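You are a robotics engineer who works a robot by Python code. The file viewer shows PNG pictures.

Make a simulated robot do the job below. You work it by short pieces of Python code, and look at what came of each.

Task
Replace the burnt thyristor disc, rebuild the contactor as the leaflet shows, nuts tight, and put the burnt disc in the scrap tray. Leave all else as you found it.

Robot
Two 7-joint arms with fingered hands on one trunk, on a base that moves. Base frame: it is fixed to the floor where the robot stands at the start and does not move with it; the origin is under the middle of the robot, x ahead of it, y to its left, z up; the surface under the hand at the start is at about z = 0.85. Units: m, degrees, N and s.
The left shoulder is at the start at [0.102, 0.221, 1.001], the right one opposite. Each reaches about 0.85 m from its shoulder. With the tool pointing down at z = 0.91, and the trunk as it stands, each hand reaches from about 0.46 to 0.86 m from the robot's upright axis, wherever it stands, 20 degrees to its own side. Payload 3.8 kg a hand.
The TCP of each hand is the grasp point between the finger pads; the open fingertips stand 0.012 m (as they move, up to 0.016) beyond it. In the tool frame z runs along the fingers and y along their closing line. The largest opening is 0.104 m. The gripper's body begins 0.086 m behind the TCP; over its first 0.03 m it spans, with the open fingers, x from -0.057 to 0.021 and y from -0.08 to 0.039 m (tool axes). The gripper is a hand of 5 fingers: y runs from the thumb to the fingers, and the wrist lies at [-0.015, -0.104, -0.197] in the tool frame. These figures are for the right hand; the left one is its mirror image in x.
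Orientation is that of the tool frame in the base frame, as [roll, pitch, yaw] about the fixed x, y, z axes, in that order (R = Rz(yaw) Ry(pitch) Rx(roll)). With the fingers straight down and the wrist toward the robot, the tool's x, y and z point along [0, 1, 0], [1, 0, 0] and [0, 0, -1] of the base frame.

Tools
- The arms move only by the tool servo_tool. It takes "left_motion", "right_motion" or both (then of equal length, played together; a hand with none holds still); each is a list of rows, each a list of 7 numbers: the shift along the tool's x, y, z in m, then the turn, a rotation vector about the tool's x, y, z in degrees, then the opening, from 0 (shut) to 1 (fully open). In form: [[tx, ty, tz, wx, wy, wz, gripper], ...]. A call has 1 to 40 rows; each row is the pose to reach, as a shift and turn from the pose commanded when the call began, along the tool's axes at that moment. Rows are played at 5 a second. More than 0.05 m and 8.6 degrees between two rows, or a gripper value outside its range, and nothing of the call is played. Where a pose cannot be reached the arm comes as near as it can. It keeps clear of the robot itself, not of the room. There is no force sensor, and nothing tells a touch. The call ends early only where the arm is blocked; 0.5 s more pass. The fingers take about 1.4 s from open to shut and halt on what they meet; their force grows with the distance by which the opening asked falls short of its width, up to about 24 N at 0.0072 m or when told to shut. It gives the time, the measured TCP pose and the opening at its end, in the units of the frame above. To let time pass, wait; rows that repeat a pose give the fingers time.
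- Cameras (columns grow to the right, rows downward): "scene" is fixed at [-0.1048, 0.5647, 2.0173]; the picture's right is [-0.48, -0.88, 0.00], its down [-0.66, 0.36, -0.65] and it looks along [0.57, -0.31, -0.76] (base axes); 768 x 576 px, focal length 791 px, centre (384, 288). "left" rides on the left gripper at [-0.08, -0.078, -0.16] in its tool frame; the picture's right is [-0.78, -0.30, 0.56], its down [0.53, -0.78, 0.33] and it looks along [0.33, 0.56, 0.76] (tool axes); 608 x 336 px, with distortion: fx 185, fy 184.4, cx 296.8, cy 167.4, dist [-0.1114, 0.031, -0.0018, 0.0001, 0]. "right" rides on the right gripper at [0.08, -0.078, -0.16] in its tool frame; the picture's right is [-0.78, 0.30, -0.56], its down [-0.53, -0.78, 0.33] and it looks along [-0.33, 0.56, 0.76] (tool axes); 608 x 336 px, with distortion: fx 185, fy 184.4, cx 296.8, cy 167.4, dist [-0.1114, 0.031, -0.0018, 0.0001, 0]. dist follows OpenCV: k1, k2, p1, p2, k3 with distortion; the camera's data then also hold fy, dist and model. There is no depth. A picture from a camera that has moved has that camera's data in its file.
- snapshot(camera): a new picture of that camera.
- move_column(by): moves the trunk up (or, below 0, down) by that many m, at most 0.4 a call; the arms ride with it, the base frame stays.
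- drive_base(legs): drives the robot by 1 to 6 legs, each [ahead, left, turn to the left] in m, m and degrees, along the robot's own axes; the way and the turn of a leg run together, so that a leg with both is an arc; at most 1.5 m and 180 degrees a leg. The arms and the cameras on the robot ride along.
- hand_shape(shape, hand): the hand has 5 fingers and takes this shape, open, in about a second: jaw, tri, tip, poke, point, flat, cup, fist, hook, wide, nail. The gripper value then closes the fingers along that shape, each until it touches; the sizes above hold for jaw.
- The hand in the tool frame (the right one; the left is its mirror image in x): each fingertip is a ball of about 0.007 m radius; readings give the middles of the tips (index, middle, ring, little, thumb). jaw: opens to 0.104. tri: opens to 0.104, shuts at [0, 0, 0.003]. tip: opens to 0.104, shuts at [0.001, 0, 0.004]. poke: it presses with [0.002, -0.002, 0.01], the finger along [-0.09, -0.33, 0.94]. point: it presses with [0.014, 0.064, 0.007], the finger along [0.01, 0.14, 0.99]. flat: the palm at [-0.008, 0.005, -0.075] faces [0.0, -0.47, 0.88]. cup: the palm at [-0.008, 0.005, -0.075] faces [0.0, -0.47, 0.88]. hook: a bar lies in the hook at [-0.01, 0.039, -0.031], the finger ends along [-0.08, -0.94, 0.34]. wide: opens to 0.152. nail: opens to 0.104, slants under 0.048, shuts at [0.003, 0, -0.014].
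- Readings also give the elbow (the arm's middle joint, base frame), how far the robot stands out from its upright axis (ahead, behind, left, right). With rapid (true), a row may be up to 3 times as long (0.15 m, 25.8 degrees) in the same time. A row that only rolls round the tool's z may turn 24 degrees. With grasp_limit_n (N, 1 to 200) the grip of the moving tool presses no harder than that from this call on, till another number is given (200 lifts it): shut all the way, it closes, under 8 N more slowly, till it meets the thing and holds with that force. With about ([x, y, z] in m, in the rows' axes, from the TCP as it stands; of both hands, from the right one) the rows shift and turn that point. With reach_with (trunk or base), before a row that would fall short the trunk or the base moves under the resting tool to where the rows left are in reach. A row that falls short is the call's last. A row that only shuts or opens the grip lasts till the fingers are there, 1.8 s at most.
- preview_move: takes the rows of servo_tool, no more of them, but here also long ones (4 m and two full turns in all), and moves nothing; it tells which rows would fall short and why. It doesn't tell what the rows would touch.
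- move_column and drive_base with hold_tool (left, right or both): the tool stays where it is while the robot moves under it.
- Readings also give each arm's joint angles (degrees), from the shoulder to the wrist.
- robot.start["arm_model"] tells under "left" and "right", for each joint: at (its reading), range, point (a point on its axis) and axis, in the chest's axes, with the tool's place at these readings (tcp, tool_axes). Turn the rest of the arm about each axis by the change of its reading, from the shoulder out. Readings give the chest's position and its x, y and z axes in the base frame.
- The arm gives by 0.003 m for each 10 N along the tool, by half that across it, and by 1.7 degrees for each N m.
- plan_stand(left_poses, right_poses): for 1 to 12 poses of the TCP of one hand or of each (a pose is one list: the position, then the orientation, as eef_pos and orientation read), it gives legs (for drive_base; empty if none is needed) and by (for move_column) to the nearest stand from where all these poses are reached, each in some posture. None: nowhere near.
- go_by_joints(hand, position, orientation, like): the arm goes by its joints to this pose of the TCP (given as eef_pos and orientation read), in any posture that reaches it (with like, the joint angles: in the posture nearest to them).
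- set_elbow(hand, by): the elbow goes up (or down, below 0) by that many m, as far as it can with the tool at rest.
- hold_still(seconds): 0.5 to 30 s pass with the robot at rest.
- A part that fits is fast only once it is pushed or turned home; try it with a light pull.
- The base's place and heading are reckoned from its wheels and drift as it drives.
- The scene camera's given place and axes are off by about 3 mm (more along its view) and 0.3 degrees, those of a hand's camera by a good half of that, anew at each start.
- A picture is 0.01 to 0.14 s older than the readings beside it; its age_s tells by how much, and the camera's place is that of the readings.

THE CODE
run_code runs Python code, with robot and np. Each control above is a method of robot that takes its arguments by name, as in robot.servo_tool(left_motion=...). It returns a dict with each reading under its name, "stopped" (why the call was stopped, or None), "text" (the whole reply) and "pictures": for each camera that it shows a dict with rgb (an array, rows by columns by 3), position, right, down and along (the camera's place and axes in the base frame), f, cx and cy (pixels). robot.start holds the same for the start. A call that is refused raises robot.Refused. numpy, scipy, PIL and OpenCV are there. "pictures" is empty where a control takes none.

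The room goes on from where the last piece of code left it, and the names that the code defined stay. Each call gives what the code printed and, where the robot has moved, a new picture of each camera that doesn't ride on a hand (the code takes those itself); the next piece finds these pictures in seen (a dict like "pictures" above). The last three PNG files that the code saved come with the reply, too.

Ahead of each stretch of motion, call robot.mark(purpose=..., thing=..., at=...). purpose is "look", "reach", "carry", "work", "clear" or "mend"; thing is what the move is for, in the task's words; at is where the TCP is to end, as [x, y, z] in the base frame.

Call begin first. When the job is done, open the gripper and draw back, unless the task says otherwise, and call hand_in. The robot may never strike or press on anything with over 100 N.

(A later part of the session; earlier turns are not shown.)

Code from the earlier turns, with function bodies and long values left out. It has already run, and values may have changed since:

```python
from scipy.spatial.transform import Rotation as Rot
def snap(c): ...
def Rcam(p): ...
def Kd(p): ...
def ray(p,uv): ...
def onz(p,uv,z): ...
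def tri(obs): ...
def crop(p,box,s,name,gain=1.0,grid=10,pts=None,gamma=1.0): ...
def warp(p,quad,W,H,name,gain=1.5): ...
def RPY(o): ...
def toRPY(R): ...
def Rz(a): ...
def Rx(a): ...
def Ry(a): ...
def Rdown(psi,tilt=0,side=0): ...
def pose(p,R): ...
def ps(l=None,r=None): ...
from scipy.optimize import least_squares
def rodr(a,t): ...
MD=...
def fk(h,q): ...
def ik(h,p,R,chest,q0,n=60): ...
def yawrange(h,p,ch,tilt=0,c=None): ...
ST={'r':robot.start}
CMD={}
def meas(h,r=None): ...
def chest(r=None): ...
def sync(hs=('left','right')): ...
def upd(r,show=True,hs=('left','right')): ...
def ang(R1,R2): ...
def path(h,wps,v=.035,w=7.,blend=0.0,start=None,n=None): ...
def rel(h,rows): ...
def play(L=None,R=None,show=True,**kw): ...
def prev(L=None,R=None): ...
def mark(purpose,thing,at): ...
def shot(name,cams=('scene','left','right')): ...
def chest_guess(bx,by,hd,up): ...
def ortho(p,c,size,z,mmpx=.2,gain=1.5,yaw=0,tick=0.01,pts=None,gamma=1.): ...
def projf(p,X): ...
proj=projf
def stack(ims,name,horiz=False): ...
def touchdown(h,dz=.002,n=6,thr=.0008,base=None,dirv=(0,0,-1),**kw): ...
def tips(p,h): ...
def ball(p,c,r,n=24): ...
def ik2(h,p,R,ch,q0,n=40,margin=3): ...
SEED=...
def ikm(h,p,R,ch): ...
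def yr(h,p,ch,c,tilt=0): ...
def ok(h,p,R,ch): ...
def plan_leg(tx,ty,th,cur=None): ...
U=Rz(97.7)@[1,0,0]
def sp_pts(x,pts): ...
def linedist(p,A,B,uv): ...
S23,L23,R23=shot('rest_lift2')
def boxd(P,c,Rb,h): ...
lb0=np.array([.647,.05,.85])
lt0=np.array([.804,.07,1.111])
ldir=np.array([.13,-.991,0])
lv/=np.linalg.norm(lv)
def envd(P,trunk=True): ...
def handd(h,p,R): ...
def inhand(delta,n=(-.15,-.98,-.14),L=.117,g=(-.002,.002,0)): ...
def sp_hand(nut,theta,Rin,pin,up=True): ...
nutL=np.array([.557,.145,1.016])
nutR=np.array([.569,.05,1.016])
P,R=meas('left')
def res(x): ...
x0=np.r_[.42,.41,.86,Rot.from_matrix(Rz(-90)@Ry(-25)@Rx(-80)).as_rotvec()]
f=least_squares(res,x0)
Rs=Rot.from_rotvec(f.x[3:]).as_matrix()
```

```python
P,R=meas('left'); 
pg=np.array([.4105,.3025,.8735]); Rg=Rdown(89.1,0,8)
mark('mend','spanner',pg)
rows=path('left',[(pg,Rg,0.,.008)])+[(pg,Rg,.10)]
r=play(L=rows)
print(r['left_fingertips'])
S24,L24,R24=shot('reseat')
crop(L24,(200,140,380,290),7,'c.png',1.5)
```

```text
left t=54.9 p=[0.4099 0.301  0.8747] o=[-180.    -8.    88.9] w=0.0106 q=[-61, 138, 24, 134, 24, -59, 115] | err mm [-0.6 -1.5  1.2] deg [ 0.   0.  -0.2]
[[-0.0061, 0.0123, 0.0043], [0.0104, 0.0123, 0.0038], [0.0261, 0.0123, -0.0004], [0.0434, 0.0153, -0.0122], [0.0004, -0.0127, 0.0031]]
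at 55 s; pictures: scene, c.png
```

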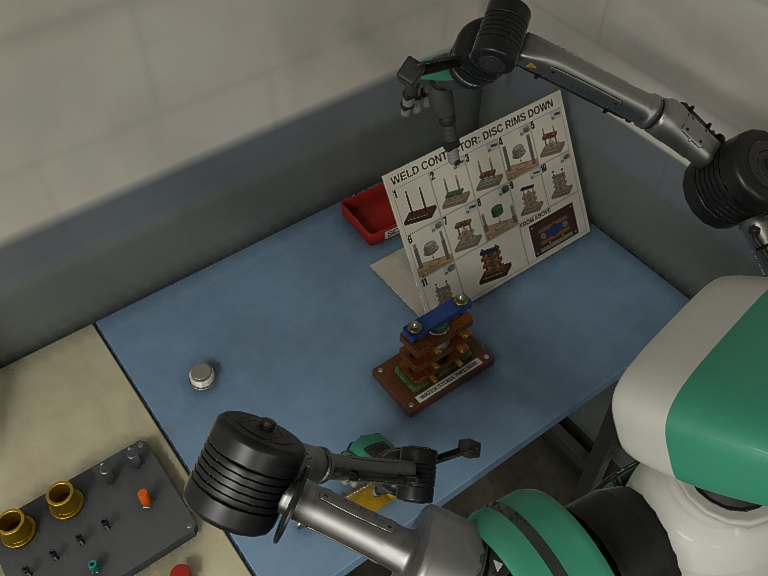

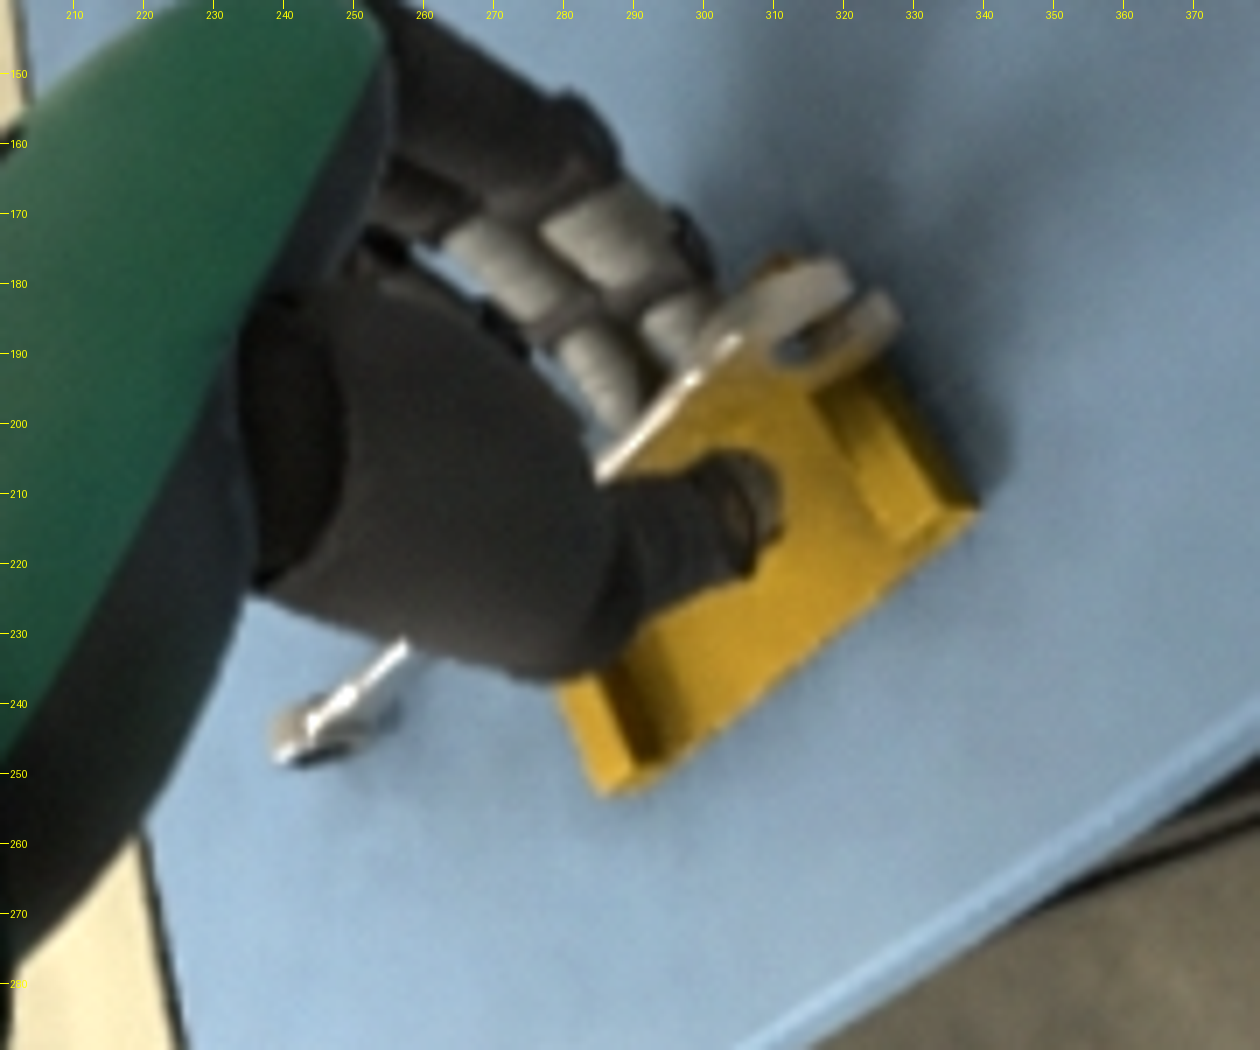

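```python
def fit_sp(p,near,far,ring,x0,extra=None):
    def res(x):
        a,b,c=sp_pts(x,[[.157,.012,0],[.1615,-.0032,0],[0,0,0]])
        o=[*(proj(p,b)[0]-near),*(proj(p,a)[0]-far),*(proj(p,c)[0]-ring)]
        return o+(extra(x) if extra else [])
    f=least_squares(res,x0); Rs=Rot.from_rotvec(f.x[3:]).as_matrix(); P,R=meas('left',p['state'])
    print(np.round(f.fun,1),'world ring',f.x[:3]); print('tool ring',R.T@(f.x[:3]-P)); print(R.T@Rs); print('axis pts',(sp_pts(f.x,[[.106,0,0],[.116,0,0],[.126,0,0],[.14,0,0]])-P)@R)
    return f.x
P,R=meas('left')
xs=fit_sp(L24,(319.3,178.3),(326.5,183.5),(245,244),f.x,lambda x:[500*((R.T@(sp_pts(x,[[.118,0,0]])[0]-P))[1]-.002),300*(x[2]-.8635)])
stack([crop(L24,(280,162,335,217),11,None,2.0,pts=proj(L24,sp_pts(xs,[[.157,.012,0],[.1615,-.0032,0],[.118,.007,0],[.118,-.007,0]]))),crop(L24,(225,215,280,270),11,None,1.8,pts=proj(L24,xs[:3]))],'a.png',True)
```

```text
[-0.1  0.   0.1 -0.  -0.   0.   0.  -0.1] world ring [0.4134 0.4248 0.8633]
tool ring [0.121  0.0011 0.0285]
[[-0.9649 -0.2626  0.0002]
 [ 0.0075 -0.027   0.9996]
 [-0.2625  0.9645  0.0281]]
axis pts [[ 0.0187  0.0019  0.0007]
 [ 0.0091  0.002  -0.0019]
 [-0.0006  0.0021 -0.0046]
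 [-0.0141  0.0022 -0.0082]]
at 55 s; pictures: a.png
```

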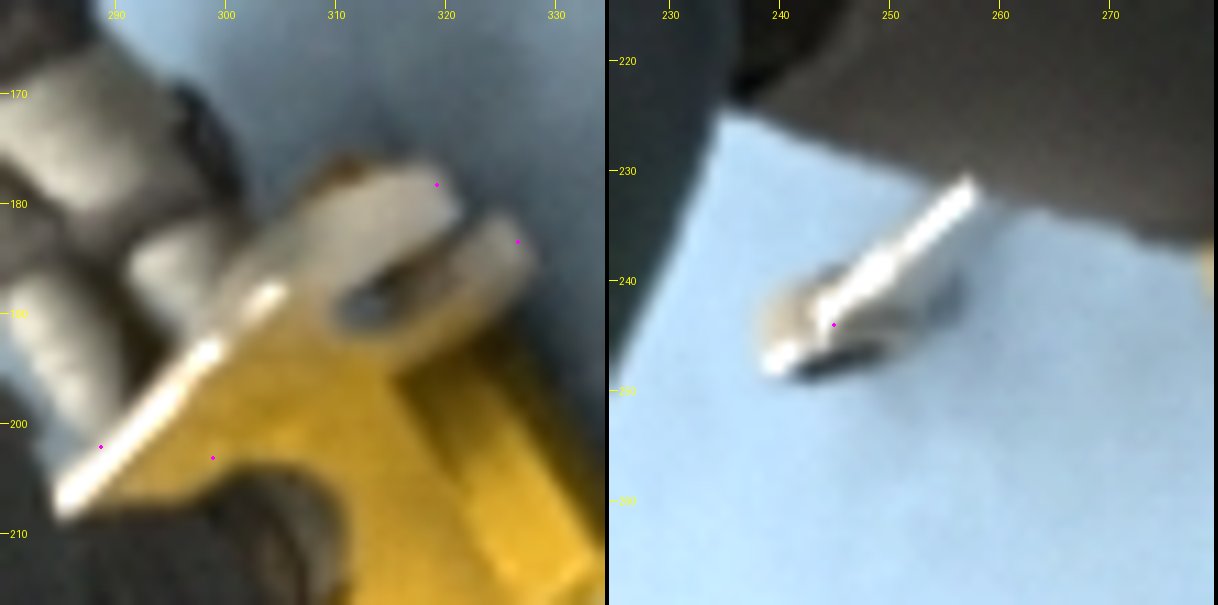

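```python
pg2=pg+[0,0.002,.0042]
mark('mend','spanner',pg2)
r=play(L=[(pg2,Rg,.10),(pg2,Rg,.10),(pg2,Rg,0.)],grasp_limit_n=200)
print(r['left_fingertips'])
S25,L25,R25=shot('reseat_shut')
mark('carry','spanner',pg2+[0.02,0,.045])
r=play(L=path('left',[(pg2+[0,0,.015],Rg,0.,.01),(pg2+[0.02,0,.045],Rg,0.,.02)],blend=.7))
print(r['left_fingertips'])
S26,L26,R26=shot('reseat_lift')
stack([crop(q,(200,150,360,275),7,None,1.5) for q in (L25,L26)],'c.png')
```

```text
left t=56.7 p=[0.4089 0.305  0.8793] o=[-180.    -8.1   88.9] w=0.0002 q=[-60, 137, 23, 134, 24, -59, 115] | err mm [-1.6  0.5  1.6] deg [ 0.1 -0.  -0.2]
[[-0.0092, 0.0078, 0.003], [0.0113, 0.006, 0.0046], [0.0273, 0.0011, -0.0009], [0.0427, 0.0036, -0.012], [-0.0024, -0.0064, 0.0028]]
left t=58.2 p=[0.4309 0.3035 0.9229] o=[-180.    -8.    88.9] w=0.0002 q=[-50, 136, 24, 136, 34, -56, 108] | err mm [ 0.4 -1.   0.2] deg [ 0.   0.  -0.2]
[[-0.0075, 0.0079, 0.0044], [0.0113, 0.006, 0.0046], [0.0273, 0.0011, -0.0009], [0.0429, 0.0028, -0.0121], [-0.0015, -0.0057, 0.0018]]
at 58 s; pictures: scene, c.png
```

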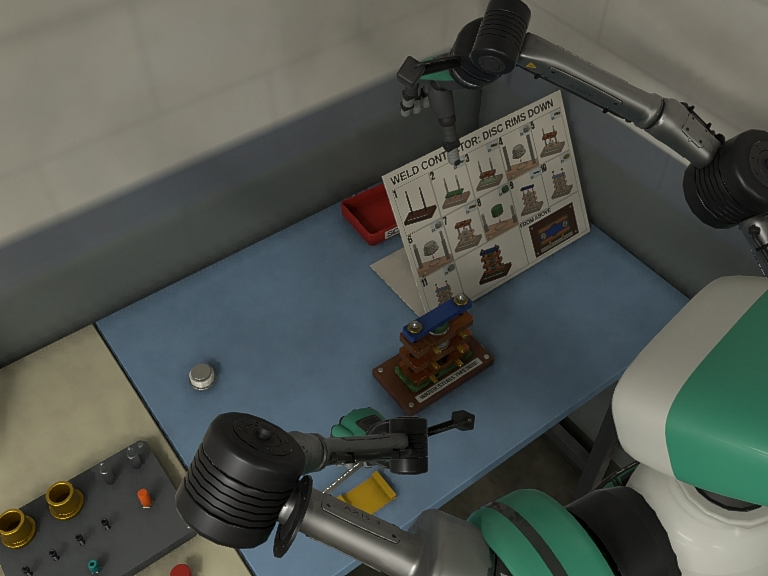

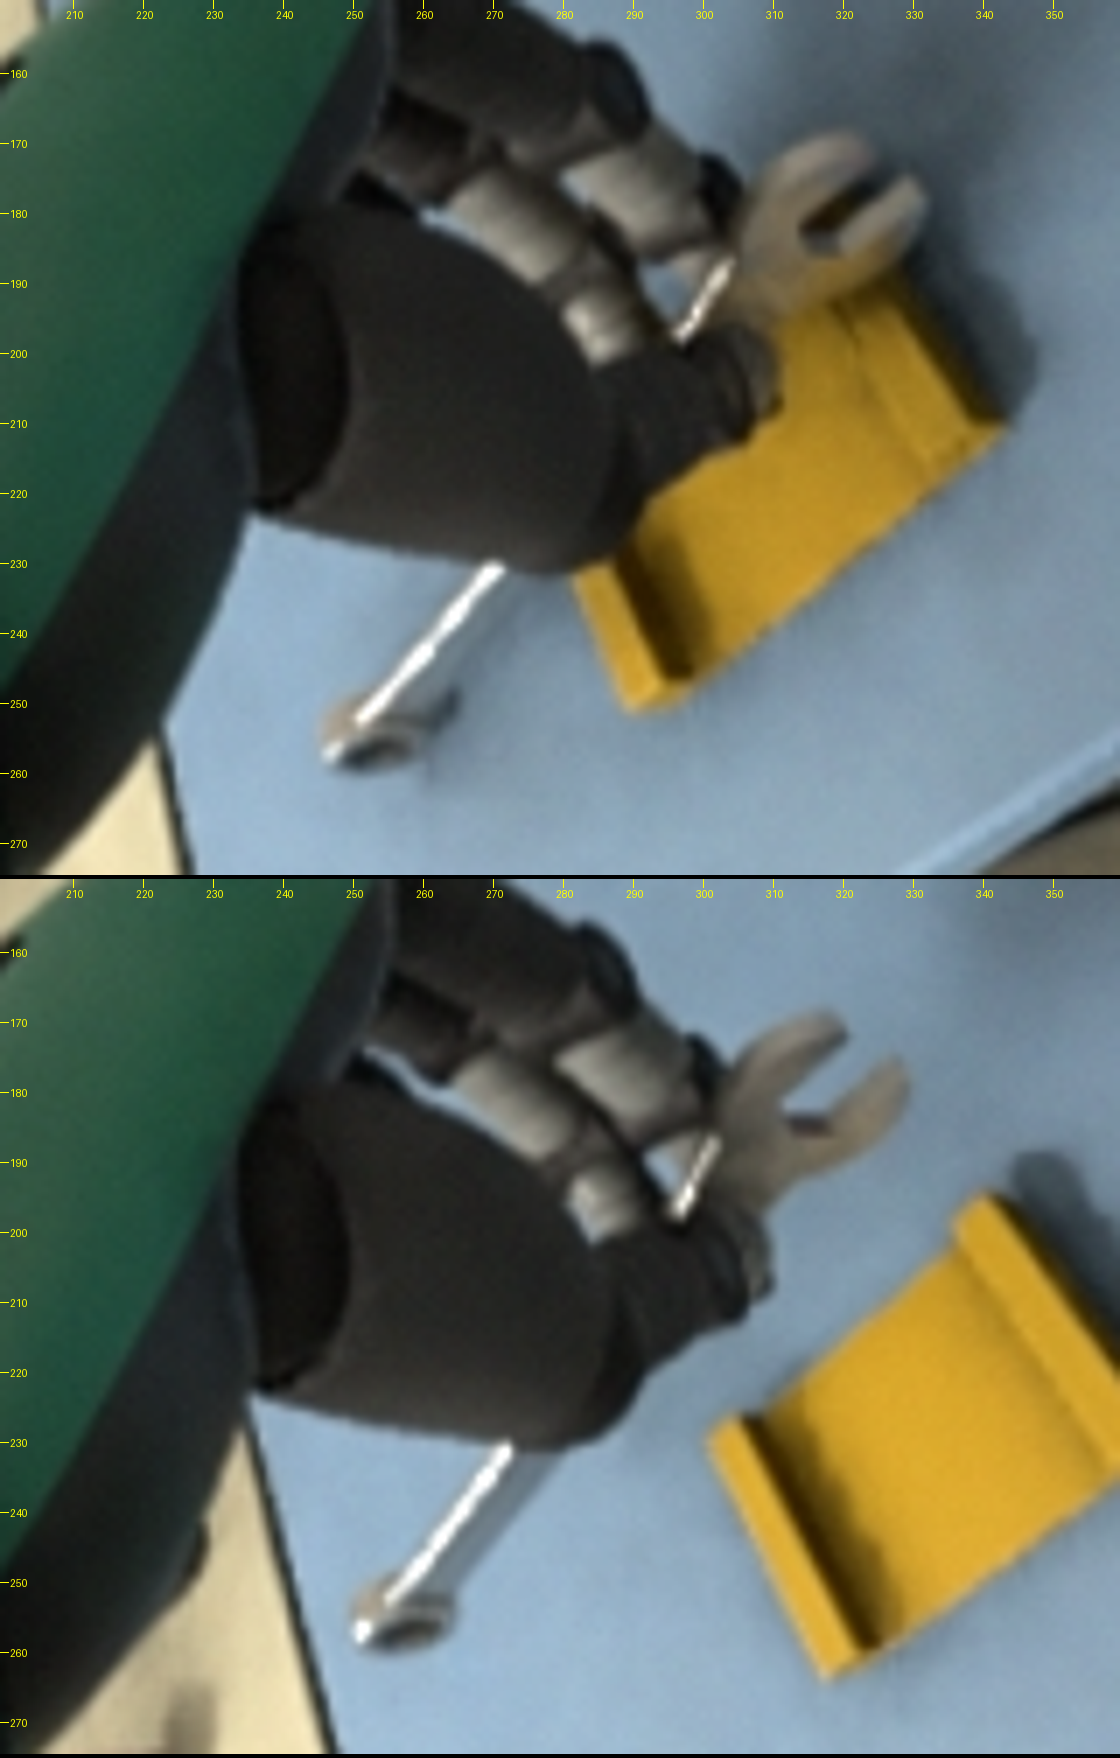

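```python
P,R=meas('left')
xs=fit_sp(L26,(319,170.8),(328,176.5),(257,254.5),xs+np.r_[.02,0,.045,0,0,0],lambda x:[500*((R.T@(sp_pts(x,[[.124,0,0]])[0]-P))[1]-.001)])
Rs=Rot.from_rotvec(xs[3:]).as_matrix(); RIN=R.T@Rs@Rx(180); PIN=R.T@(xs[:3]-P); print(RIN,PIN)
ch=chest()
for up in (.12,.17,.22,.28):
  c=chest_guess(.036,.102,-.5,up) if up!=.22 else ch
  for nm,nut in (('L',nutL),('R',nutR)):
    s=''
    for th in range(90,211,10):
        p,Rh=sp_hand(nut,th,RIN,PIN)
        sh=nut+np.outer(np.linspace(.03,.16,14),Rz(th)@[1,0,0])
        if handd('left',p,Rh)<.005 or (np.linalg.norm(sh[:,:2]-(nutR if nm=='L' else nutL)[:2],axis=1).min()<.022): s+=' '; continue
        s+='#' if ikm('left',p,Rh,c) is not None else '.'
    print(up,nm,'|'+s+'|')
for nut,th in ((nutL,90),(nutL,130),(nutL,170),(nutR,120),(nutR,150),(nutR,170)):
    p,Rh=sp_hand(nut,th,RIN,PIN); print(th,p,round(handd('left',p,Rh),3),[ik2('left',p,Rh,ch,s)[0].round(0).astype(int).tolist() for s in SEED['left'] if ik2('left',p,Rh,ch,s)[1]<1e-3][:4])
```

```text
[ 0. -0. -0.  0.  0. -0. -0.] world ring [0.4148 0.4189 0.8996]
tool ring [ 0.1107 -0.0183  0.0391]
[[-0.9284 -0.3499  0.1253]
 [ 0.1557 -0.0601  0.986 ]
 [-0.3375  0.9348  0.1103]]
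axis pts [[ 0.0123 -0.0018  0.0033]
 [ 0.003  -0.0003 -0.    ]
 [-0.0063  0.0013 -0.0034]
 [-0.0193  0.0035 -0.0081]]
[[-0.9284  0.3499 -0.1253]
 [ 0.1557  0.0601 -0.986 ]
 [-0.3375 -0.9348 -0.1103]] [ 0.1107 -0.0183  0.0391]
0.12 L |#...########.|
0.12 R |   ######....|
0.17 L |############.|
0.17 R |   ######....|
0.22 L |###########..|
0.22 R |   ######....|
0.28 L |###########..|
0.28 R |   ######....|
90 [0.5581 0.2638 1.0161] 0.063 [[5, 7, -6, 127, 11, -81, 169], [5, 7, -6, 127, 11, -81, 169], [5, -20, 4, 127, -2, -84, 144], [5, 1, -4, 127, 8, -82, 163]]
130 [0.4815 0.2367 1.0161] 0.039 [[75, 38, -94, 128, 27, -108, -78], [25, 23, -50, 128, -15, -112, -121], [-6, -17, -28, 128, 129, 86, 21], [64, 38, -85, 128, -161, 111, 95]]
170 [0.4402 0.1667 1.0161] 0.038 [[99, 1, -112, 95, 77, -111, -31], [99, 1, -112, 95, 77, -111, -31], [100, 1, -114, 95, -101, 110, 149]]
120 [0.5105 0.1534 1.0161] 0.012 [[78, 26, -96, 119, 27, -102, -83], [31, 14, -55, 119, -14, -107, -124], [0, -18, -34, 119, 132, 86, 21], [67, 26, -86, 119, -161, 105, 89]]
150 [0.4666 0.1103 1.0161] 0.034 [[92, -1, -107, 96, 60, -112, -48], [95, -2, -109, 96, 62, -110, -47], [93, -1, -107, 96, -120, 111, 133]]
170 [0.4522 0.0717 1.0161] 0.039 [[95, -17, -111, 70, 78, -112, -38], [95, -18, -112, 70, 79, -112, -38], [96, -18, -112, 70, -101, 112, 142]]
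at 58 s; pictures: none, as the robot has not moved
```

```python
def chest_guess(bx,by,hd,up):
    x=np.interp(up,[0,.12,.22,.356],[.0703,.0170,-.0137,-.03]); z=np.interp(up,[0,.12,.22,.356],[1.0131,1.1460,1.2468,1.385]); t=np.interp(up,[0,.12,.22,.356],[18.94,8.5,3.0,0])
    return np.array([bx,by,0])+Rz(hd)@np.array([x,0,z]),Rz(hd)@Ry(t)
def spd(nut,th):
    pts=nut+np.outer(np.r_[np.linspace(.03,.14,12),.15],Rz(th)@[1,0,0]); rad=np.r_[np.full(12,.007),.015]
    o=nutR if nut is nutL else nutL
    return min((np.linalg.norm(pts[:,:2]-o[:2],axis=1)-rad-.008).min(),(boxd(pts,(lb0+lt0)/2+.212*ldir,np.stack([ldir,lv,np.cross(ldir,lv)],1),np.array([.212,.153,.003]))-rad).min())
for nm,nut in (('R',nutR),('L',nutL)):
  for th in range(-20,91,10):
    p,Rh=sp_hand(nut,th,RIN,PIN); s='%s %4d hand %.3f sp %.3f '%(nm,th,handd('left',p,Rh),spd(nut,th))
    for up in (0,.06,.12,.22):
        o=ikm('left',p,Rh,chest_guess(.036,.102,-.5,up)); s+=' | '+('-' if o is None else str(o[0].round(0).astype(int).tolist()))
    print(s)
```

```text
R  -20 hand -0.008 sp 0.020  | - | - | - | -
R  -10 hand -0.001 sp 0.012  | - | - | - | -
R    0 hand 0.017 sp 0.007  | [103, 2, -29, 41, 84, -106, 106] | [96, -2, -23, 29, 73, -103, 94] | - | -
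R   10 hand 0.031 sp 0.012  | [94, 7, -23, 60, 78, -105, 121] | [83, 3, -18, 55, 69, -103, 111] | [77, -1, -14, 42, 61, -98, 99] | -
R   20 hand 0.040 sp 0.034  | [87, 10, -20, 75, 73, -104, 133] | [75, 6, -16, 71, 65, -102, 123] | [66, 2, -12, 63, 58, -98, 112] | [61, 1, -14, 42, 58, -85, 97]
R   30 hand 0.026 sp 0.059  | [-28, 144, 52, 88, 158, -48, 120] | [-45, 144, 57, 85, 153, -44, 117] | [58, 4, -10, 78, 54, -97, 124] | [50, 4, -13, 63, 54, -84, 111]
R   40 hand 0.011 sp 0.066  | [-16, 143, 41, 99, 160, -37, 129] | [-32, 144, 42, 97, 158, -31, 124] | [-51, 144, 48, 91, 152, -28, 122] | [41, 6, -12, 78, 49, -82, 124]
R   50 hand -0.006 sp 0.055  | [-6, 144, 34, 109, 155, -29, 143] | [-23, 144, 35, 107, 150, -21, 142] | [-42, 144, 39, 102, 142, -17, 142] | [33, 8, -12, 91, 43, -80, 135]
R   60 hand -0.011 sp 0.043  | [1, 144, 31, 118, 139, -24, 169] | [53, 6, -11, 116, 37, -106, 162] | [39, 7, -11, 112, 35, -95, 156] | [26, 8, -13, 101, 34, -79, 147]
R   70 hand -0.015 sp 0.029  | [93, 47, -47, 125, 70, -84, -154] | [49, 3, -12, 124, 26, -110, 169] | [35, 7, -14, 120, 26, -96, 166] | [21, 7, -15, 110, 24, -78, 159]
R   80 hand -0.016 sp 0.013  | [94, 44, -47, 130, 63, -94, -141] | [79, 47, -51, 130, 53, -85, -143] | [30, -1, -15, 126, 9, -100, 169] | [16, 5, -17, 116, 11, -80, 169]
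R   90 hand -0.012 sp -0.002  | [91, 35, -44, 133, 54, -109, -131] | [75, 38, -49, 134, 43, -100, -134] | [24, -12, -19, 130, -10, -101, 169] | [8, -9, -17, 121, -8, -81, 169]
L  -20 hand 0.054 sp 0.036  | - | - | - | -
L  -10 hand 0.055 sp 0.051  | [112, 12, -52, 32, 108, -111, 91] | - | - | -
L    0 hand 0.053 sp 0.074  | [102, 19, -40, 52, 100, -107, 106] | [90, 13, -28, 45, 84, -108, 97] | [86, 5, -17, 25, 66, -105, 81] | -
L   10 hand 0.051 sp 0.087  | [-41, 144, 63, 67, 159, -76, 97] | [80, 16, -20, 62, 79, -107, 109] | [72, 10, -12, 51, 66, -105, 97] | [82, 9, -80, 11, -53, 85, -107]
L   20 hand 0.050 sp 0.091  | [-32, 138, 54, 79, 161, -65, 104] | [-46, 140, 54, 75, 161, -61, 97] | [-63, 143, 56, 68, 161, -59, 91] | [57, 11, -12, 49, 63, -92, 94]
L   30 hand 0.051 sp 0.096  | [-21, 133, 43, 91, 161, -55, 111] | [-36, 135, 44, 88, 161, -49, 105] | [-54, 137, 48, 81, 161, -46, 98] | [46, 14, -9, 67, 61, -90, 107]
L   40 hand 0.053 sp 0.100  | [-8, 132, 32, 101, 161, -45, 119] | [-25, 133, 33, 99, 161, -39, 113] | [-44, 134, 38, 93, 161, -34, 106] | [38, 16, -6, 81, 58, -87, 118]
L   50 hand 0.056 sp 0.103  | [3, 131, 23, 111, 155, -37, 132] | [-15, 130, 26, 109, 152, -29, 129] | [-36, 130, 31, 105, 150, -24, 124] | [-63, 134, 38, 93, 159, -18, 107]
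L   60 hand 0.060 sp 0.106  | [12, 131, 18, 120, 142, -31, 153] | [-6, 131, 18, 119, 137, -22, 152] | [-26, 132, 22, 115, 132, -13, 150] | [-56, 133, 31, 104, 126, -6, 148]
L   70 hand 0.063 sp 0.108  | [23, 139, 10, 128, 139, -24, 168] | [5, 143, 8, 128, 134, -10, 169] | [31, 17, -1, 124, 39, -97, 160] | [16, 16, -3, 113, 37, -80, 152]
L   80 hand 0.064 sp 0.110  | [28, 143, 10, 135, -58, 23, 17] | [58, 62, -27, 135, 62, -80, -156] | [27, 14, -3, 131, 29, -99, 169] | [11, 22, -9, 121, 29, -76, 169]
L   90 hand 0.063 sp 0.111  | [81, 57, -29, 140, 67, -99, -139] | [62, 60, -31, 141, 55, -89, -141] | [23, 3, -5, 138, 10, -104, 169] | [6, 7, -6, 127, 10, -82, 169]
at 58 s; pictures: none, as the robot has not moved
```

```python
def rotpath(R0,R1,long=False):
    rv=Rot.from_matrix(R1@R0.T).as_rotvec(); a=np.linalg.norm(rv)
    return rv*(a-2*np.pi)/a if long else rv
p1,R1_=sp_hand(nutL+[0,0,.04],125,RIN,PIN)
P,R=CMD['left']
print(p1,np.degrees(rotpath(R,R1_)),np.degrees(np.linalg.norm(rotpath(R,R1_))))
x,Rr,Pj,A=fk('left',ST['r']['left_joint angles']); print('j7 axis',chest()[1]@A[6])
for long in (False,True):
    rv=rotpath(R,R1_,long)
    wp=[(P+(p1-P)*f+np.array([.06,.04,.05])*np.sin(np.pi*f),Rot.from_rotvec(rv*f).as_matrix()@R,0.) for f in (.25,.5,.75,1)]
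    rows=path('left',wp,v=.035,w=8,blend=1.5)
    print(long,len(rows),prev(L=rows)[:700])
```

```text
[0.4897 0.2429 1.0561] [ 110.0086   29.7519 -123.7355] 168.21873373124936
j7 axis [-0.6038 -0.0977  0.7912]
False 23 every row is in reach
left fingertips at the last pose, as now bent (base frame): [[0.49, 0.252, 1.049], [0.495, 0.233, 1.048], [0.494, 0.216, 1.052], [0.488, 0.198, 1.049], [0.491, 0.244, 1.061]]
True 25 left hand would fall short: row 13, 14, 15, 16, 17, 18, 19, 20, 21, 22, 23, 24 (row 13: joint 1, 7 at its end (1 is at the shoulder); short by 0.003 m and 4.0 degrees; another posture of the arm reaches the last pose; with reach_with the robot looks for a place from which the rows are in reach)
left fingertips at the last pose, as now bent (base frame): [[0.49, 0.252, 1.049], [0.495, 0.233, 1.048], [0.494, 0.216, 1.052], [0.488, 0.198, 1.049], [0.491, 0.244, 1.061]]
at 58 s; pictures: scene
```

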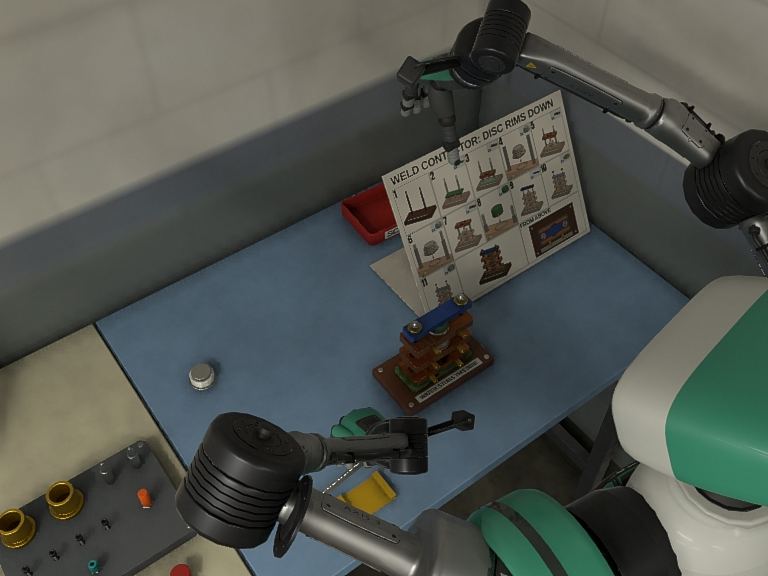

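```python
rv=rotpath(R,R1_)
wp=[(P+(p1-P)*f+np.array([.06,.04,.05])*np.sin(np.pi*f),Rot.from_rotvec(rv*f).as_matrix()@R,0.) for f in (.25,.5,.75,1)]
rowsL=path('left',wp,v=.035,w=8,blend=1.5)
RV=Rdown(118); pv=np.array([.52,.06,1.222])-RV@[.08,-.078,-.16]; print(pv)
rowsR=path('right',[(pv,RV,.3)],v=.03,n=len(rowsL))
# clearance of spanner and hand along the roll
for p,Rh,g in rowsL[::2]:
    sp=p+(PIN+np.outer(np.linspace(0,.16,9),RIN[:,0]))@Rh.T; print(round(handd('left',p,Rh),3),round(envd(sp).min()-.011,3),end=' | ')
ext=[(*sp_hand(nutL,th,RIN,PIN),0.) for th in (125,140,155,170)]+[(*sp_hand(nutL+[0,0,.03],170,RIN,PIN),0.),(*sp_hand(nutR+[0,0,.03],122,RIN,PIN),0.)]+[(*sp_hand(nutR,th,RIN,PIN),0.) for th in (122,135,145,155,160,165,170,175)]
print(); print(len(rowsL)); print(prev(L=rowsL+ext,R=rowsR)[:900])
```

```text
[0.6264 0.026  1.062 ]
0.067 0.05 | 0.09 0.093 | 0.097 0.111 | 0.088 0.12 | 0.082 0.125 | 0.081 0.133 | 0.076 0.138 | 0.066 0.132 | 0.063 0.112 | 0.058 0.079 | 0.06 0.039 | 0.061 0.015 | 
23
left hand would fall short: row 24, 25, 26, 27, 28, 29, 30, 31, 32, 33, 34, 35, 36, 37 (row 24: joint 1, 2 at its end (1 is at the shoulder); short by 0.028 m and 0.0 degrees; another posture of the arm reaches the last pose; with reach_with the robot looks for a place from which the rows are in reach)
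left fingertips at the last pose, as now bent (base frame): [[0.443, 0.067, 1.009], [0.46, 0.059, 1.008], [0.473, 0.048, 1.012], [0.483, 0.031, 1.009], [0.45, 0.064, 1.021]]
right fingertips at the last pose, as now bent (base frame): [[0.675, 0.059, 1.06], [0.684, 0.045, 1.059], [0.692, 0.03, 1.063], [0.697, 0.015, 1.082], [0.575, -0.001, 1.061]]
at 58 s; pictures: scene
```

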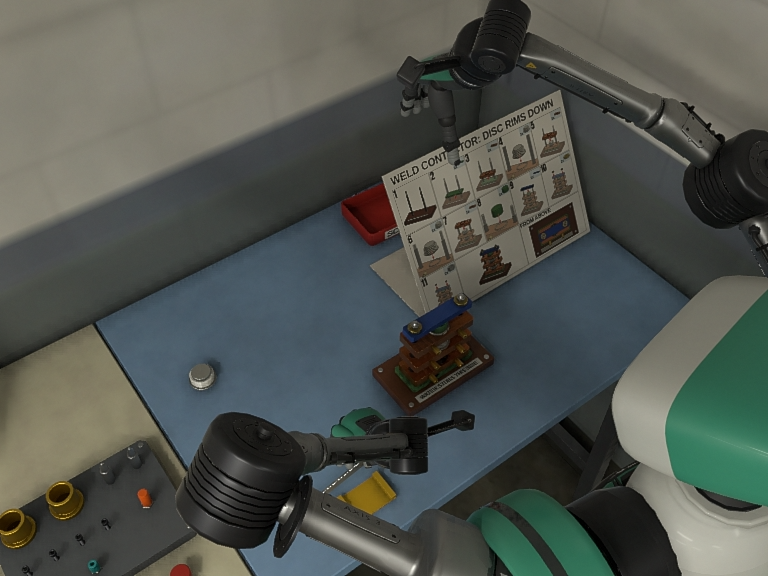

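```python
q0=np.array(ST['r']['left_joint angles']); cp,cR=chest()
def simj(q0,q1,n=13):
    for f in np.linspace(0,1,n):
        q=q0+(q1-q0)*f; x,Rr,Pj,A=fk('left',q); p=cR@x+cp; Rh=cR@Rr; sp=p+(PIN+np.outer(np.linspace(0,.16,9),RIN[:,0]))@Rh.T
        print('%.2f'%f,p,'ring',sp[0],'elbow',cR@Pj[3]+cp,'hand %.3f sp %.3f'%(handd('left',p,Rh),envd(sp).min()-.011))
p1,R1_=sp_hand(nutL+[-.005,.02,.05],125,RIN,PIN)
q1,e,_=ik2('left',p1,R1_,chest(),[75,38,-94,128,27,-108,-78]); print(q1,e)
simj(q0,q1)
```

```text
[  80.063    47.6979  -89.9635  136.0671   31.9407 -104.1496  -85.7669] 0.0001520952419674839
0.00 [0.4296 0.3035 0.9226] ring [0.4138 0.4189 0.8992] elbow [0.2556 0.514  1.3543] hand 0.061 sp 0.038
0.08 [0.4461 0.3904 0.9519] ring [0.4316 0.5083 0.9544] elbow [0.2126 0.5434 1.3649] hand 0.089 sp 0.092
0.17 [0.4418 0.46   0.975 ] ring [0.4283 0.5754 0.9997] elbow [0.1705 0.5682 1.3609] hand 0.111 sp 0.107
0.25 [0.4262 0.508  0.987 ] ring [0.4176 0.619  1.0286] elbow [0.1338 0.588  1.3436] hand 0.122 sp 0.113
0.33 [0.409  0.5334 0.9879] ring [0.4114 0.6398 1.0408] elbow [0.1066 0.6021 1.3157] hand 0.122 sp 0.110
0.42 [0.3975 0.5373 0.9817] ring [0.4178 0.6386 1.0403] elbow [0.092  0.6102 1.281 ] hand 0.115 sp 0.101
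0.50 [0.3958 0.523  0.9739] ring [0.4394 0.6159 1.0337] elbow [0.0913 0.6124 1.2441] hand 0.106 sp 0.093
0.58 [0.4044 0.4943 0.9699] ring [0.4738 0.5715 1.0278] elbow [0.1043 0.6086 1.2099] hand 0.101 sp 0.090
0.67 [0.4209 0.4551 0.9736] ring [0.5135 0.5062 1.0279] elbow [0.1294 0.5992 1.1828] hand 0.105 sp 0.095
0.75 [0.4413 0.409  0.9866] ring [0.5483 0.4235 1.0361] elbow [0.1634 0.5845 1.1664] hand 0.114 sp 0.109
0.83 [0.461  0.3593 1.0083] ring [0.5687 0.331  1.0496] elbow [0.2025 0.5651 1.1631] hand 0.120 sp 0.133
0.92 [0.4761 0.3094 1.036 ] ring [0.5692 0.2403 1.062 ] elbow [0.2421 0.5417 1.1736] hand 0.095 sp 0.081
1.00 [0.4847 0.263  1.0662] ring [0.552  0.165  1.0661] elbow [0.2778 0.5149 1.1975] hand 0.082 sp 0.029
at 58 s; pictures: none, as the robot has not moved
```

```python
mark('carry','spanner',p1)
rowsR=path('right',[(pv,RV,1.0)],v=.035)
rowsL=path('left',[([.47,.38,.985],Rdown(92,0,4),0.)],n=len(rowsR))
t=prev(L=rowsL,R=rowsR); print(t[:200])
assert t.startswith('every')
r=play(L=rowsL,R=rowsR)
simj(np.array(r['left_joint angles']),q1,7)
S27,L27,R27=shot('view0')
crop(R27,(120,110,300,270),7,'a.png',1.8)
crop(L27,(200,150,360,275),7,'c.png',1.5)
```

```text
every row is in reach
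left fingertips at the last pose, as now bent (base frame): [[0.478, 0.372, 0.981], [0.475, 0.391, 0.982], [0.469, 0.406, 0.988], [0.471, 0.421, 1.0], [0.464, 0.377, 0.983]]
righ
left t=60.9 p=[0.4701 0.3792 0.9851] o=[-179.8   -4.4   91.8] w=0.0002 q=[-27, 127, 8, 130, 49, -40, 88] | err mm [ 0.1 -0.8  0.1] deg [ 0.4  0.2 -0.2]
right t=60.9 p=[0.6268 0.0255 1.0619] o=[179.9  -0.3 117.9] w=0.1039 q=[94, 36, -89, 88, -105, 57, -152] | err mm [ 0.4 -0.5 -0.1] deg [ 0.3  0.1 -0.1]
0.00 [0.4707 0.3795 0.9818] ring [0.4486 0.4921 0.9512] elbow [0.1791 0.5506 1.3865] hand 0.120 sp 0.090
0.17 [0.4509 0.478  0.9919] ring [0.4409 0.5963 0.9973] elbow [0.1174 0.589  1.3509] hand 0.129 sp 0.130
0.33 [0.4259 0.5074 0.978 ] ring [0.4434 0.6209 1.0087] elbow [0.088  0.6094 1.2896] hand 0.112 sp 0.108
0.50 [0.4238 0.4796 0.9645] ring [0.4854 0.5713 1.0084] elbow [0.0993 0.6107 1.2247] hand 0.097 sp 0.089
0.67 [0.4445 0.4169 0.9737] ring [0.5458 0.4557 1.0222] elbow [0.1462 0.5937 1.1788] hand 0.105 sp 0.097
0.83 [0.4709 0.3392 1.0113] ring [0.5761 0.3009 1.051 ] elbow [0.2129 0.5606 1.1682] hand 0.105 sp 0.133
1.00 [0.4847 0.263  1.0662] ring [0.552  0.165  1.0661] elbow [0.2778 0.5149 1.1975] hand 0.082 sp 0.029
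at 61 s; pictures: scene, a.png, c.png
```

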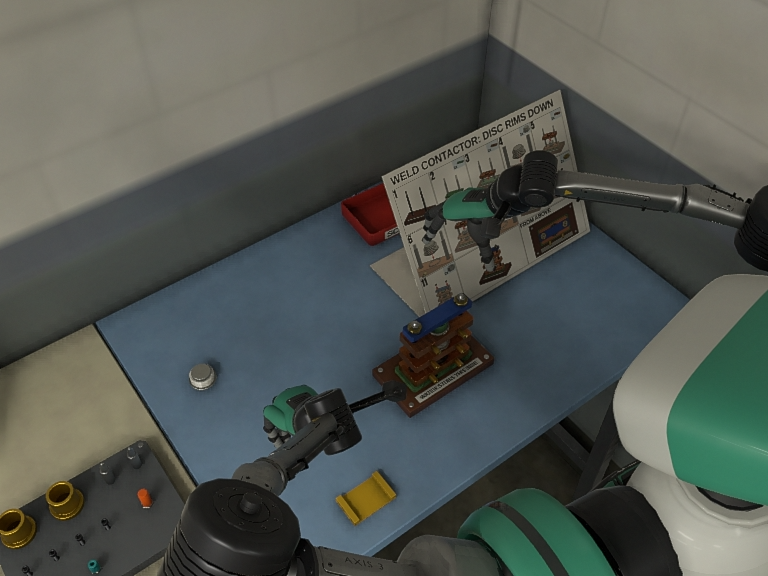

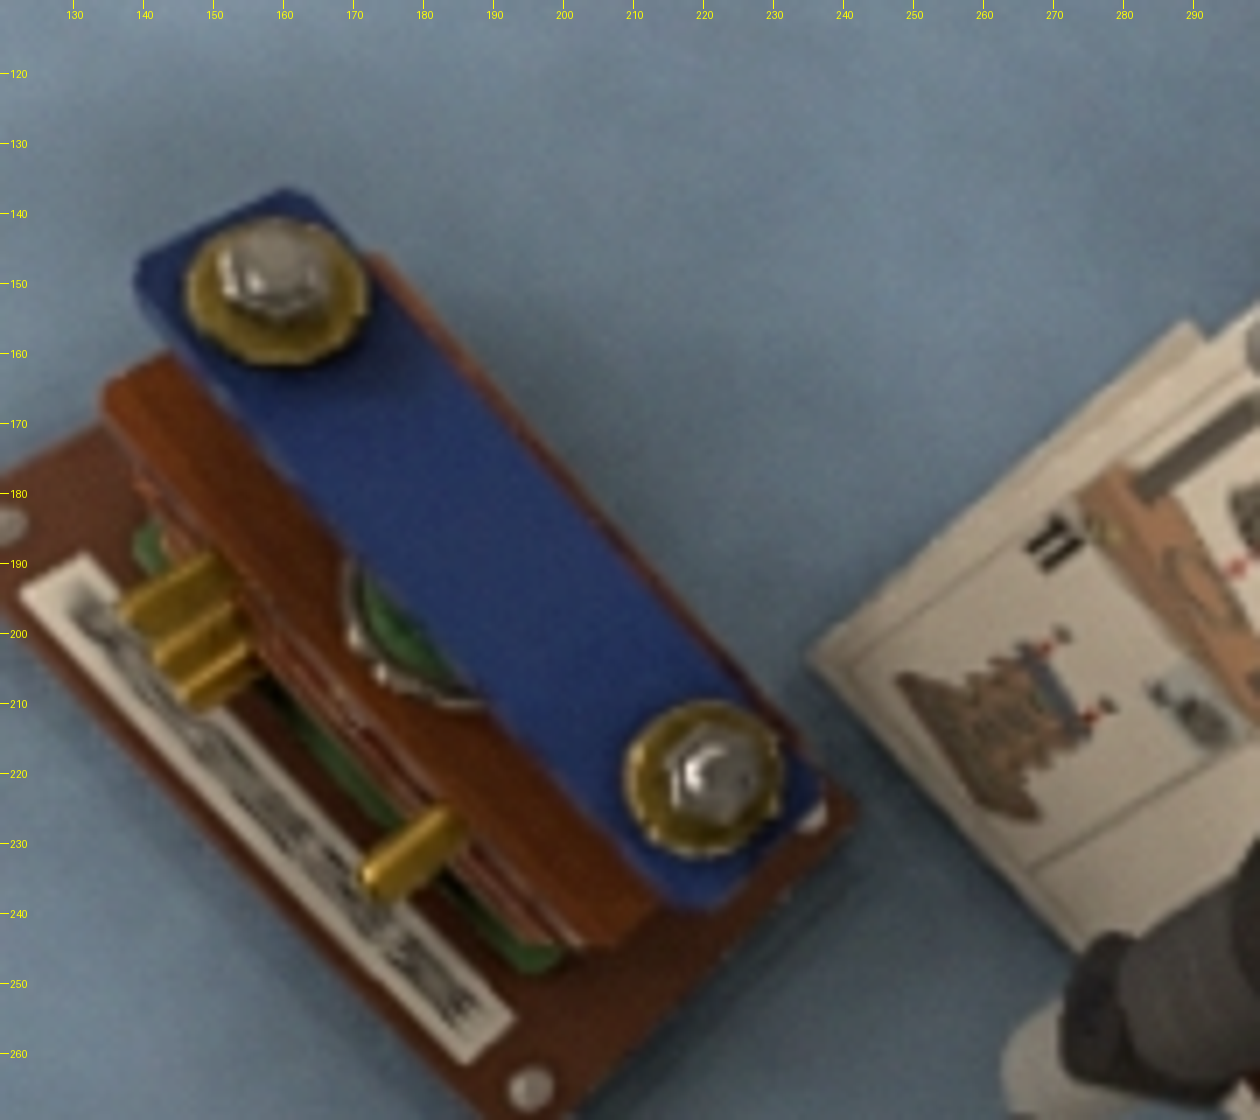

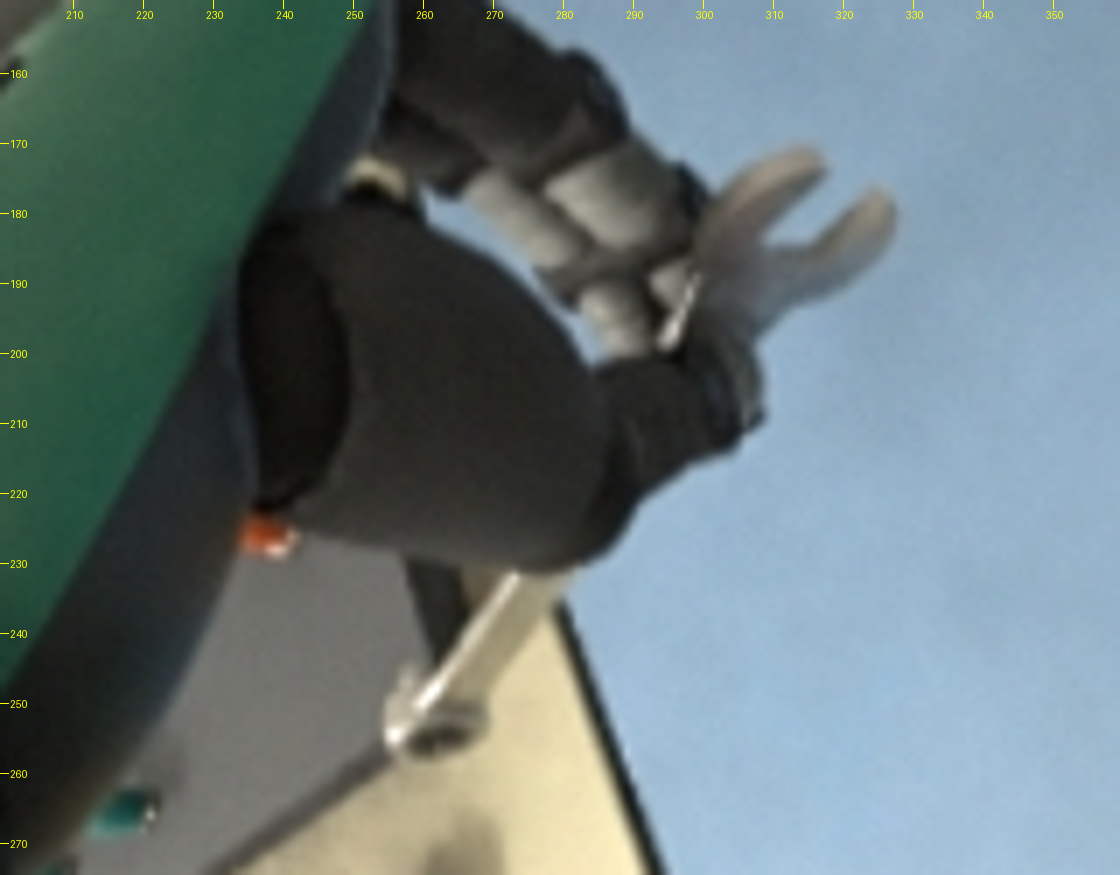

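```python
print(r['right_elbow'])
def walld(p): return (np.array(p)[:2]-[1.087,-.343])@U[:2]
print('wall',walld(r['right_elbow']))
mark('carry','spanner',p1)
r=upd(robot.go_by_joints(hand='left',position=[float(x) for x in p1],orientation=[float(x) for x in toRPY(R1_)],like=[float(x) for x in q1]),show=False)
CMD['left']=(p1,R1_); upd(r); print(r['left_fingertips'],r['text'][-100:])
S28,L28,R28=shot('palmup')
crop(R28,(40,40,260,270),5,'a.png',1.8)
crop(L28,(200,140,380,320),6,'c.png',1.5)
```

```text
[0.3113, -0.2757, 1.2541]
wall 0.1706262533697777
Traceback (most recent call last):
  File "code60", line 6, in <module>
    r=upd(robot.go_by_joints(hand='left',position=[float(x) for x in p1],orientation=[float(x) for x in toRPY(R1_)],like=[float(x) for x in q1]),show=False)
          ~~~~~~~~~~~~~~~~~~^^^^^^^^^^^^^^^^^^^^^^^^^^^^^^^^^^^^^^^^^^^^^^^^^^^^^^^^^^^^^^^^^^^^^^^^^^^^^^^^^^^^^^^^^^^^^^^^^^^^^^^^^^^^^^^^^^^^
Refused: it found no way there; nothing moved
at 61 s; pictures: scene
```

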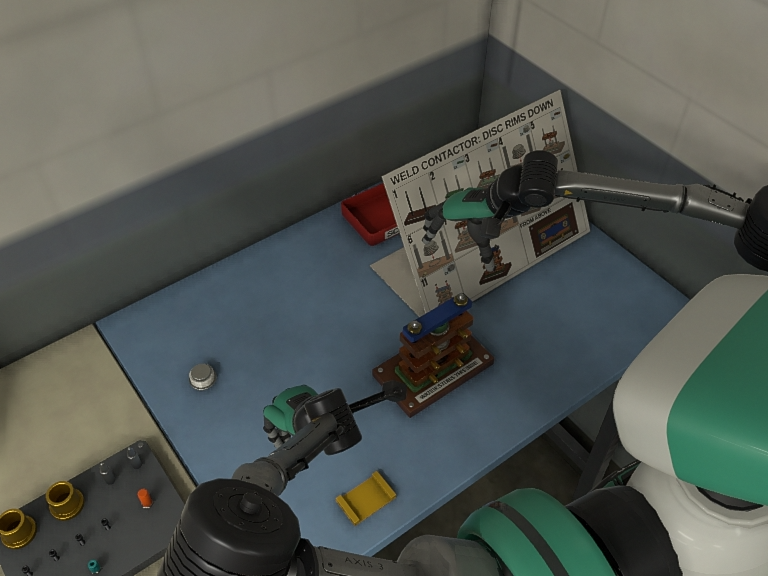

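```python
def segd(p,a,b):
    t=np.clip((p-a)@(b-a)/((b-a)@(b-a)),0,1); return np.linalg.norm(p-a-t*(b-a))
def selfd(h,q,ch=None):
    cp,cR=ch or chest(); x,Rr,Pj,A=fk(h,q); m=np.array([-1 if h=='left' else 1,1,1]); cam=x+Rr@(np.array([.08,-.078,-.16])*m)
    return dict(cam_fore=round(segd(cam,Pj[3],Pj[5]),3),cam_upper=round(segd(cam,Pj[1],Pj[3]),3),wrist_axis=round(np.linalg.norm(Pj[5][:2]),3),cam_axis=round(np.linalg.norm(cam[:2]),3))
print('start',selfd('left',MD['left']['at']),selfd('right',MD['right']['at']))
q0=np.array(ST['r']['left_joint angles'])
for f_ in (0,.25,.5,.75,1): print(f_,selfd('left',q0+(q1-q0)*f_))
for nut,th,q in ((nutL,125,q1),(nutL,150,q1),(nutL,170,q1),(nutR,122,q1),(nutR,150,q1),(nutR,168,[95,-17,-111,70,78,-112,-38])):
    p,Rh=sp_hand(nut,th,RIN,PIN); o=ik2('left',p,Rh,chest(),q); print(th,o[0].round(0),round(o[1],4),selfd('left',o[0]))
    print('   ',robot.preview_move(left_motion=rel('left',[(p,Rh,0.)]))['text'].split('\n')[0][-260:])
```

```text
start {'cam_fore': np.float64(0.105), 'cam_upper': np.float64(0.316), 'wrist_axis': np.float64(0.388), 'cam_axis': np.float64(0.309)} {'cam_fore': np.float64(0.105), 'cam_upper': np.float64(0.398), 'wrist_axis': np.float64(0.281), 'cam_axis': np.float64(0.331)}
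0 {'cam_fore': np.float64(0.105), 'cam_upper': np.float64(0.349), 'wrist_axis': np.float64(0.444), 'cam_axis': np.float64(0.422)}
0.25 {'cam_fore': np.float64(0.105), 'cam_upper': np.float64(0.323), 'wrist_axis': np.float64(0.465), 'cam_axis': np.float64(0.428)}
0.5 {'cam_fore': np.float64(0.105), 'cam_upper': np.float64(0.29), 'wrist_axis': np.float64(0.44), 'cam_axis': np.float64(0.391)}
0.75 {'cam_fore': np.float64(0.084), 'cam_upper': np.float64(0.238), 'wrist_axis': np.float64(0.382), 'cam_axis': np.float64(0.367)}
1 {'cam_fore': np.float64(0.029), 'cam_upper': np.float64(0.201), 'wrist_axis': np.float64(0.307), 'cam_axis': np.float64(0.359)}
125 [  75.   42.  -96.  130.   25. -101.  -82.] 0.0001 {'cam_fore': np.float64(0.035), 'cam_upper': np.float64(0.216), 'wrist_axis': np.float64(0.31), 'cam_axis': np.float64(0.357)}
    left hand would fall short: row 1 (row 1: joint 1, 2 at its end (1 is at the shoulder); short by 0.029 m and 33.0 degrees; another posture of the arm reaches the last pose; with reach_with the robot looks for a place from which the rows are in reach)
150 [  93.   17. -109.  114.   55. -112.  -46.] 0.0 {'cam_fore': np.float64(0.062), 'cam_upper': np.float64(0.235), 'wrist_axis': np.float64(0.318), 'cam_axis': np.float64(0.288)}
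    left hand would fall short: row 1 (row 1: joint 1, 2 at its end (1 is at the shoulder); short by 0.076 m and 65.0 degrees; another posture of the arm reaches the last pose; with reach_with the robot looks for a place from which the rows are in reach)
170 [  97.    1. -112.   95.   76. -112.  -32.] 0.0 {'cam_fore': np.float64(0.078), 'cam_upper': np.float64(0.268), 'wrist_axis': np.float64(0.372), 'cam_axis': np.float64(0.292)}
    left hand would fall short: row 1 (row 1: joint 1, 2 at its end (1 is at the shoulder); short by 0.107 m and 68.0 degrees; another posture of the arm reaches the last pose; with reach_with the robot looks for a place from which the rows are in reach)
122 [  76.   25.  -95.  117.   27. -104.  -82.] 0.0 {'cam_fore': np.float64(0.031), 'cam_upper': np.float64(0.227), 'wrist_axis': np.float64(0.317), 'cam_axis': np.float64(0.343)}
    left hand would fall short: row 1 (row 1: joint 1, 2 at its end (1 is at the shoulder); short by 0.109 m and 81.0 degrees; another posture of the arm reaches the last pose; with reach_with the robot looks for a place from which the rows are in reach)
150 [  93.   -2. -108.   95.   61. -110.  -47.] 0.0 {'cam_fore': np.float64(0.061), 'cam_upper': np.float64(0.251), 'wrist_axis': np.float64(0.352), 'cam_axis': np.float64(0.294)}
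    left hand would fall short: row 1 (row 1: joint 1, 2 at its end (1 is at the shoulder); short by 0.148 m and 83.0 degrees; another posture of the arm reaches the last pose; with reach_with the robot looks for a place from which the rows are in reach)
168 [  95.  -16. -112.   73.   77. -111.  -39.] 0.0 {'cam_fore': np.float64(0.07), 'cam_upper': np.float64(0.26), 'wrist_axis': np.float64(0.413), 'cam_axis': np.float64(0.321)}
    left hand would fall short: row 1 (row 1: joint 1, 2 at its end (1 is at the shoulder); short by 0.176 m and 81.0 degrees; another posture of the arm reaches the last pose; with reach_with the robot looks for a place from which the rows are in reach)
at 61 s; pictures: scene
```

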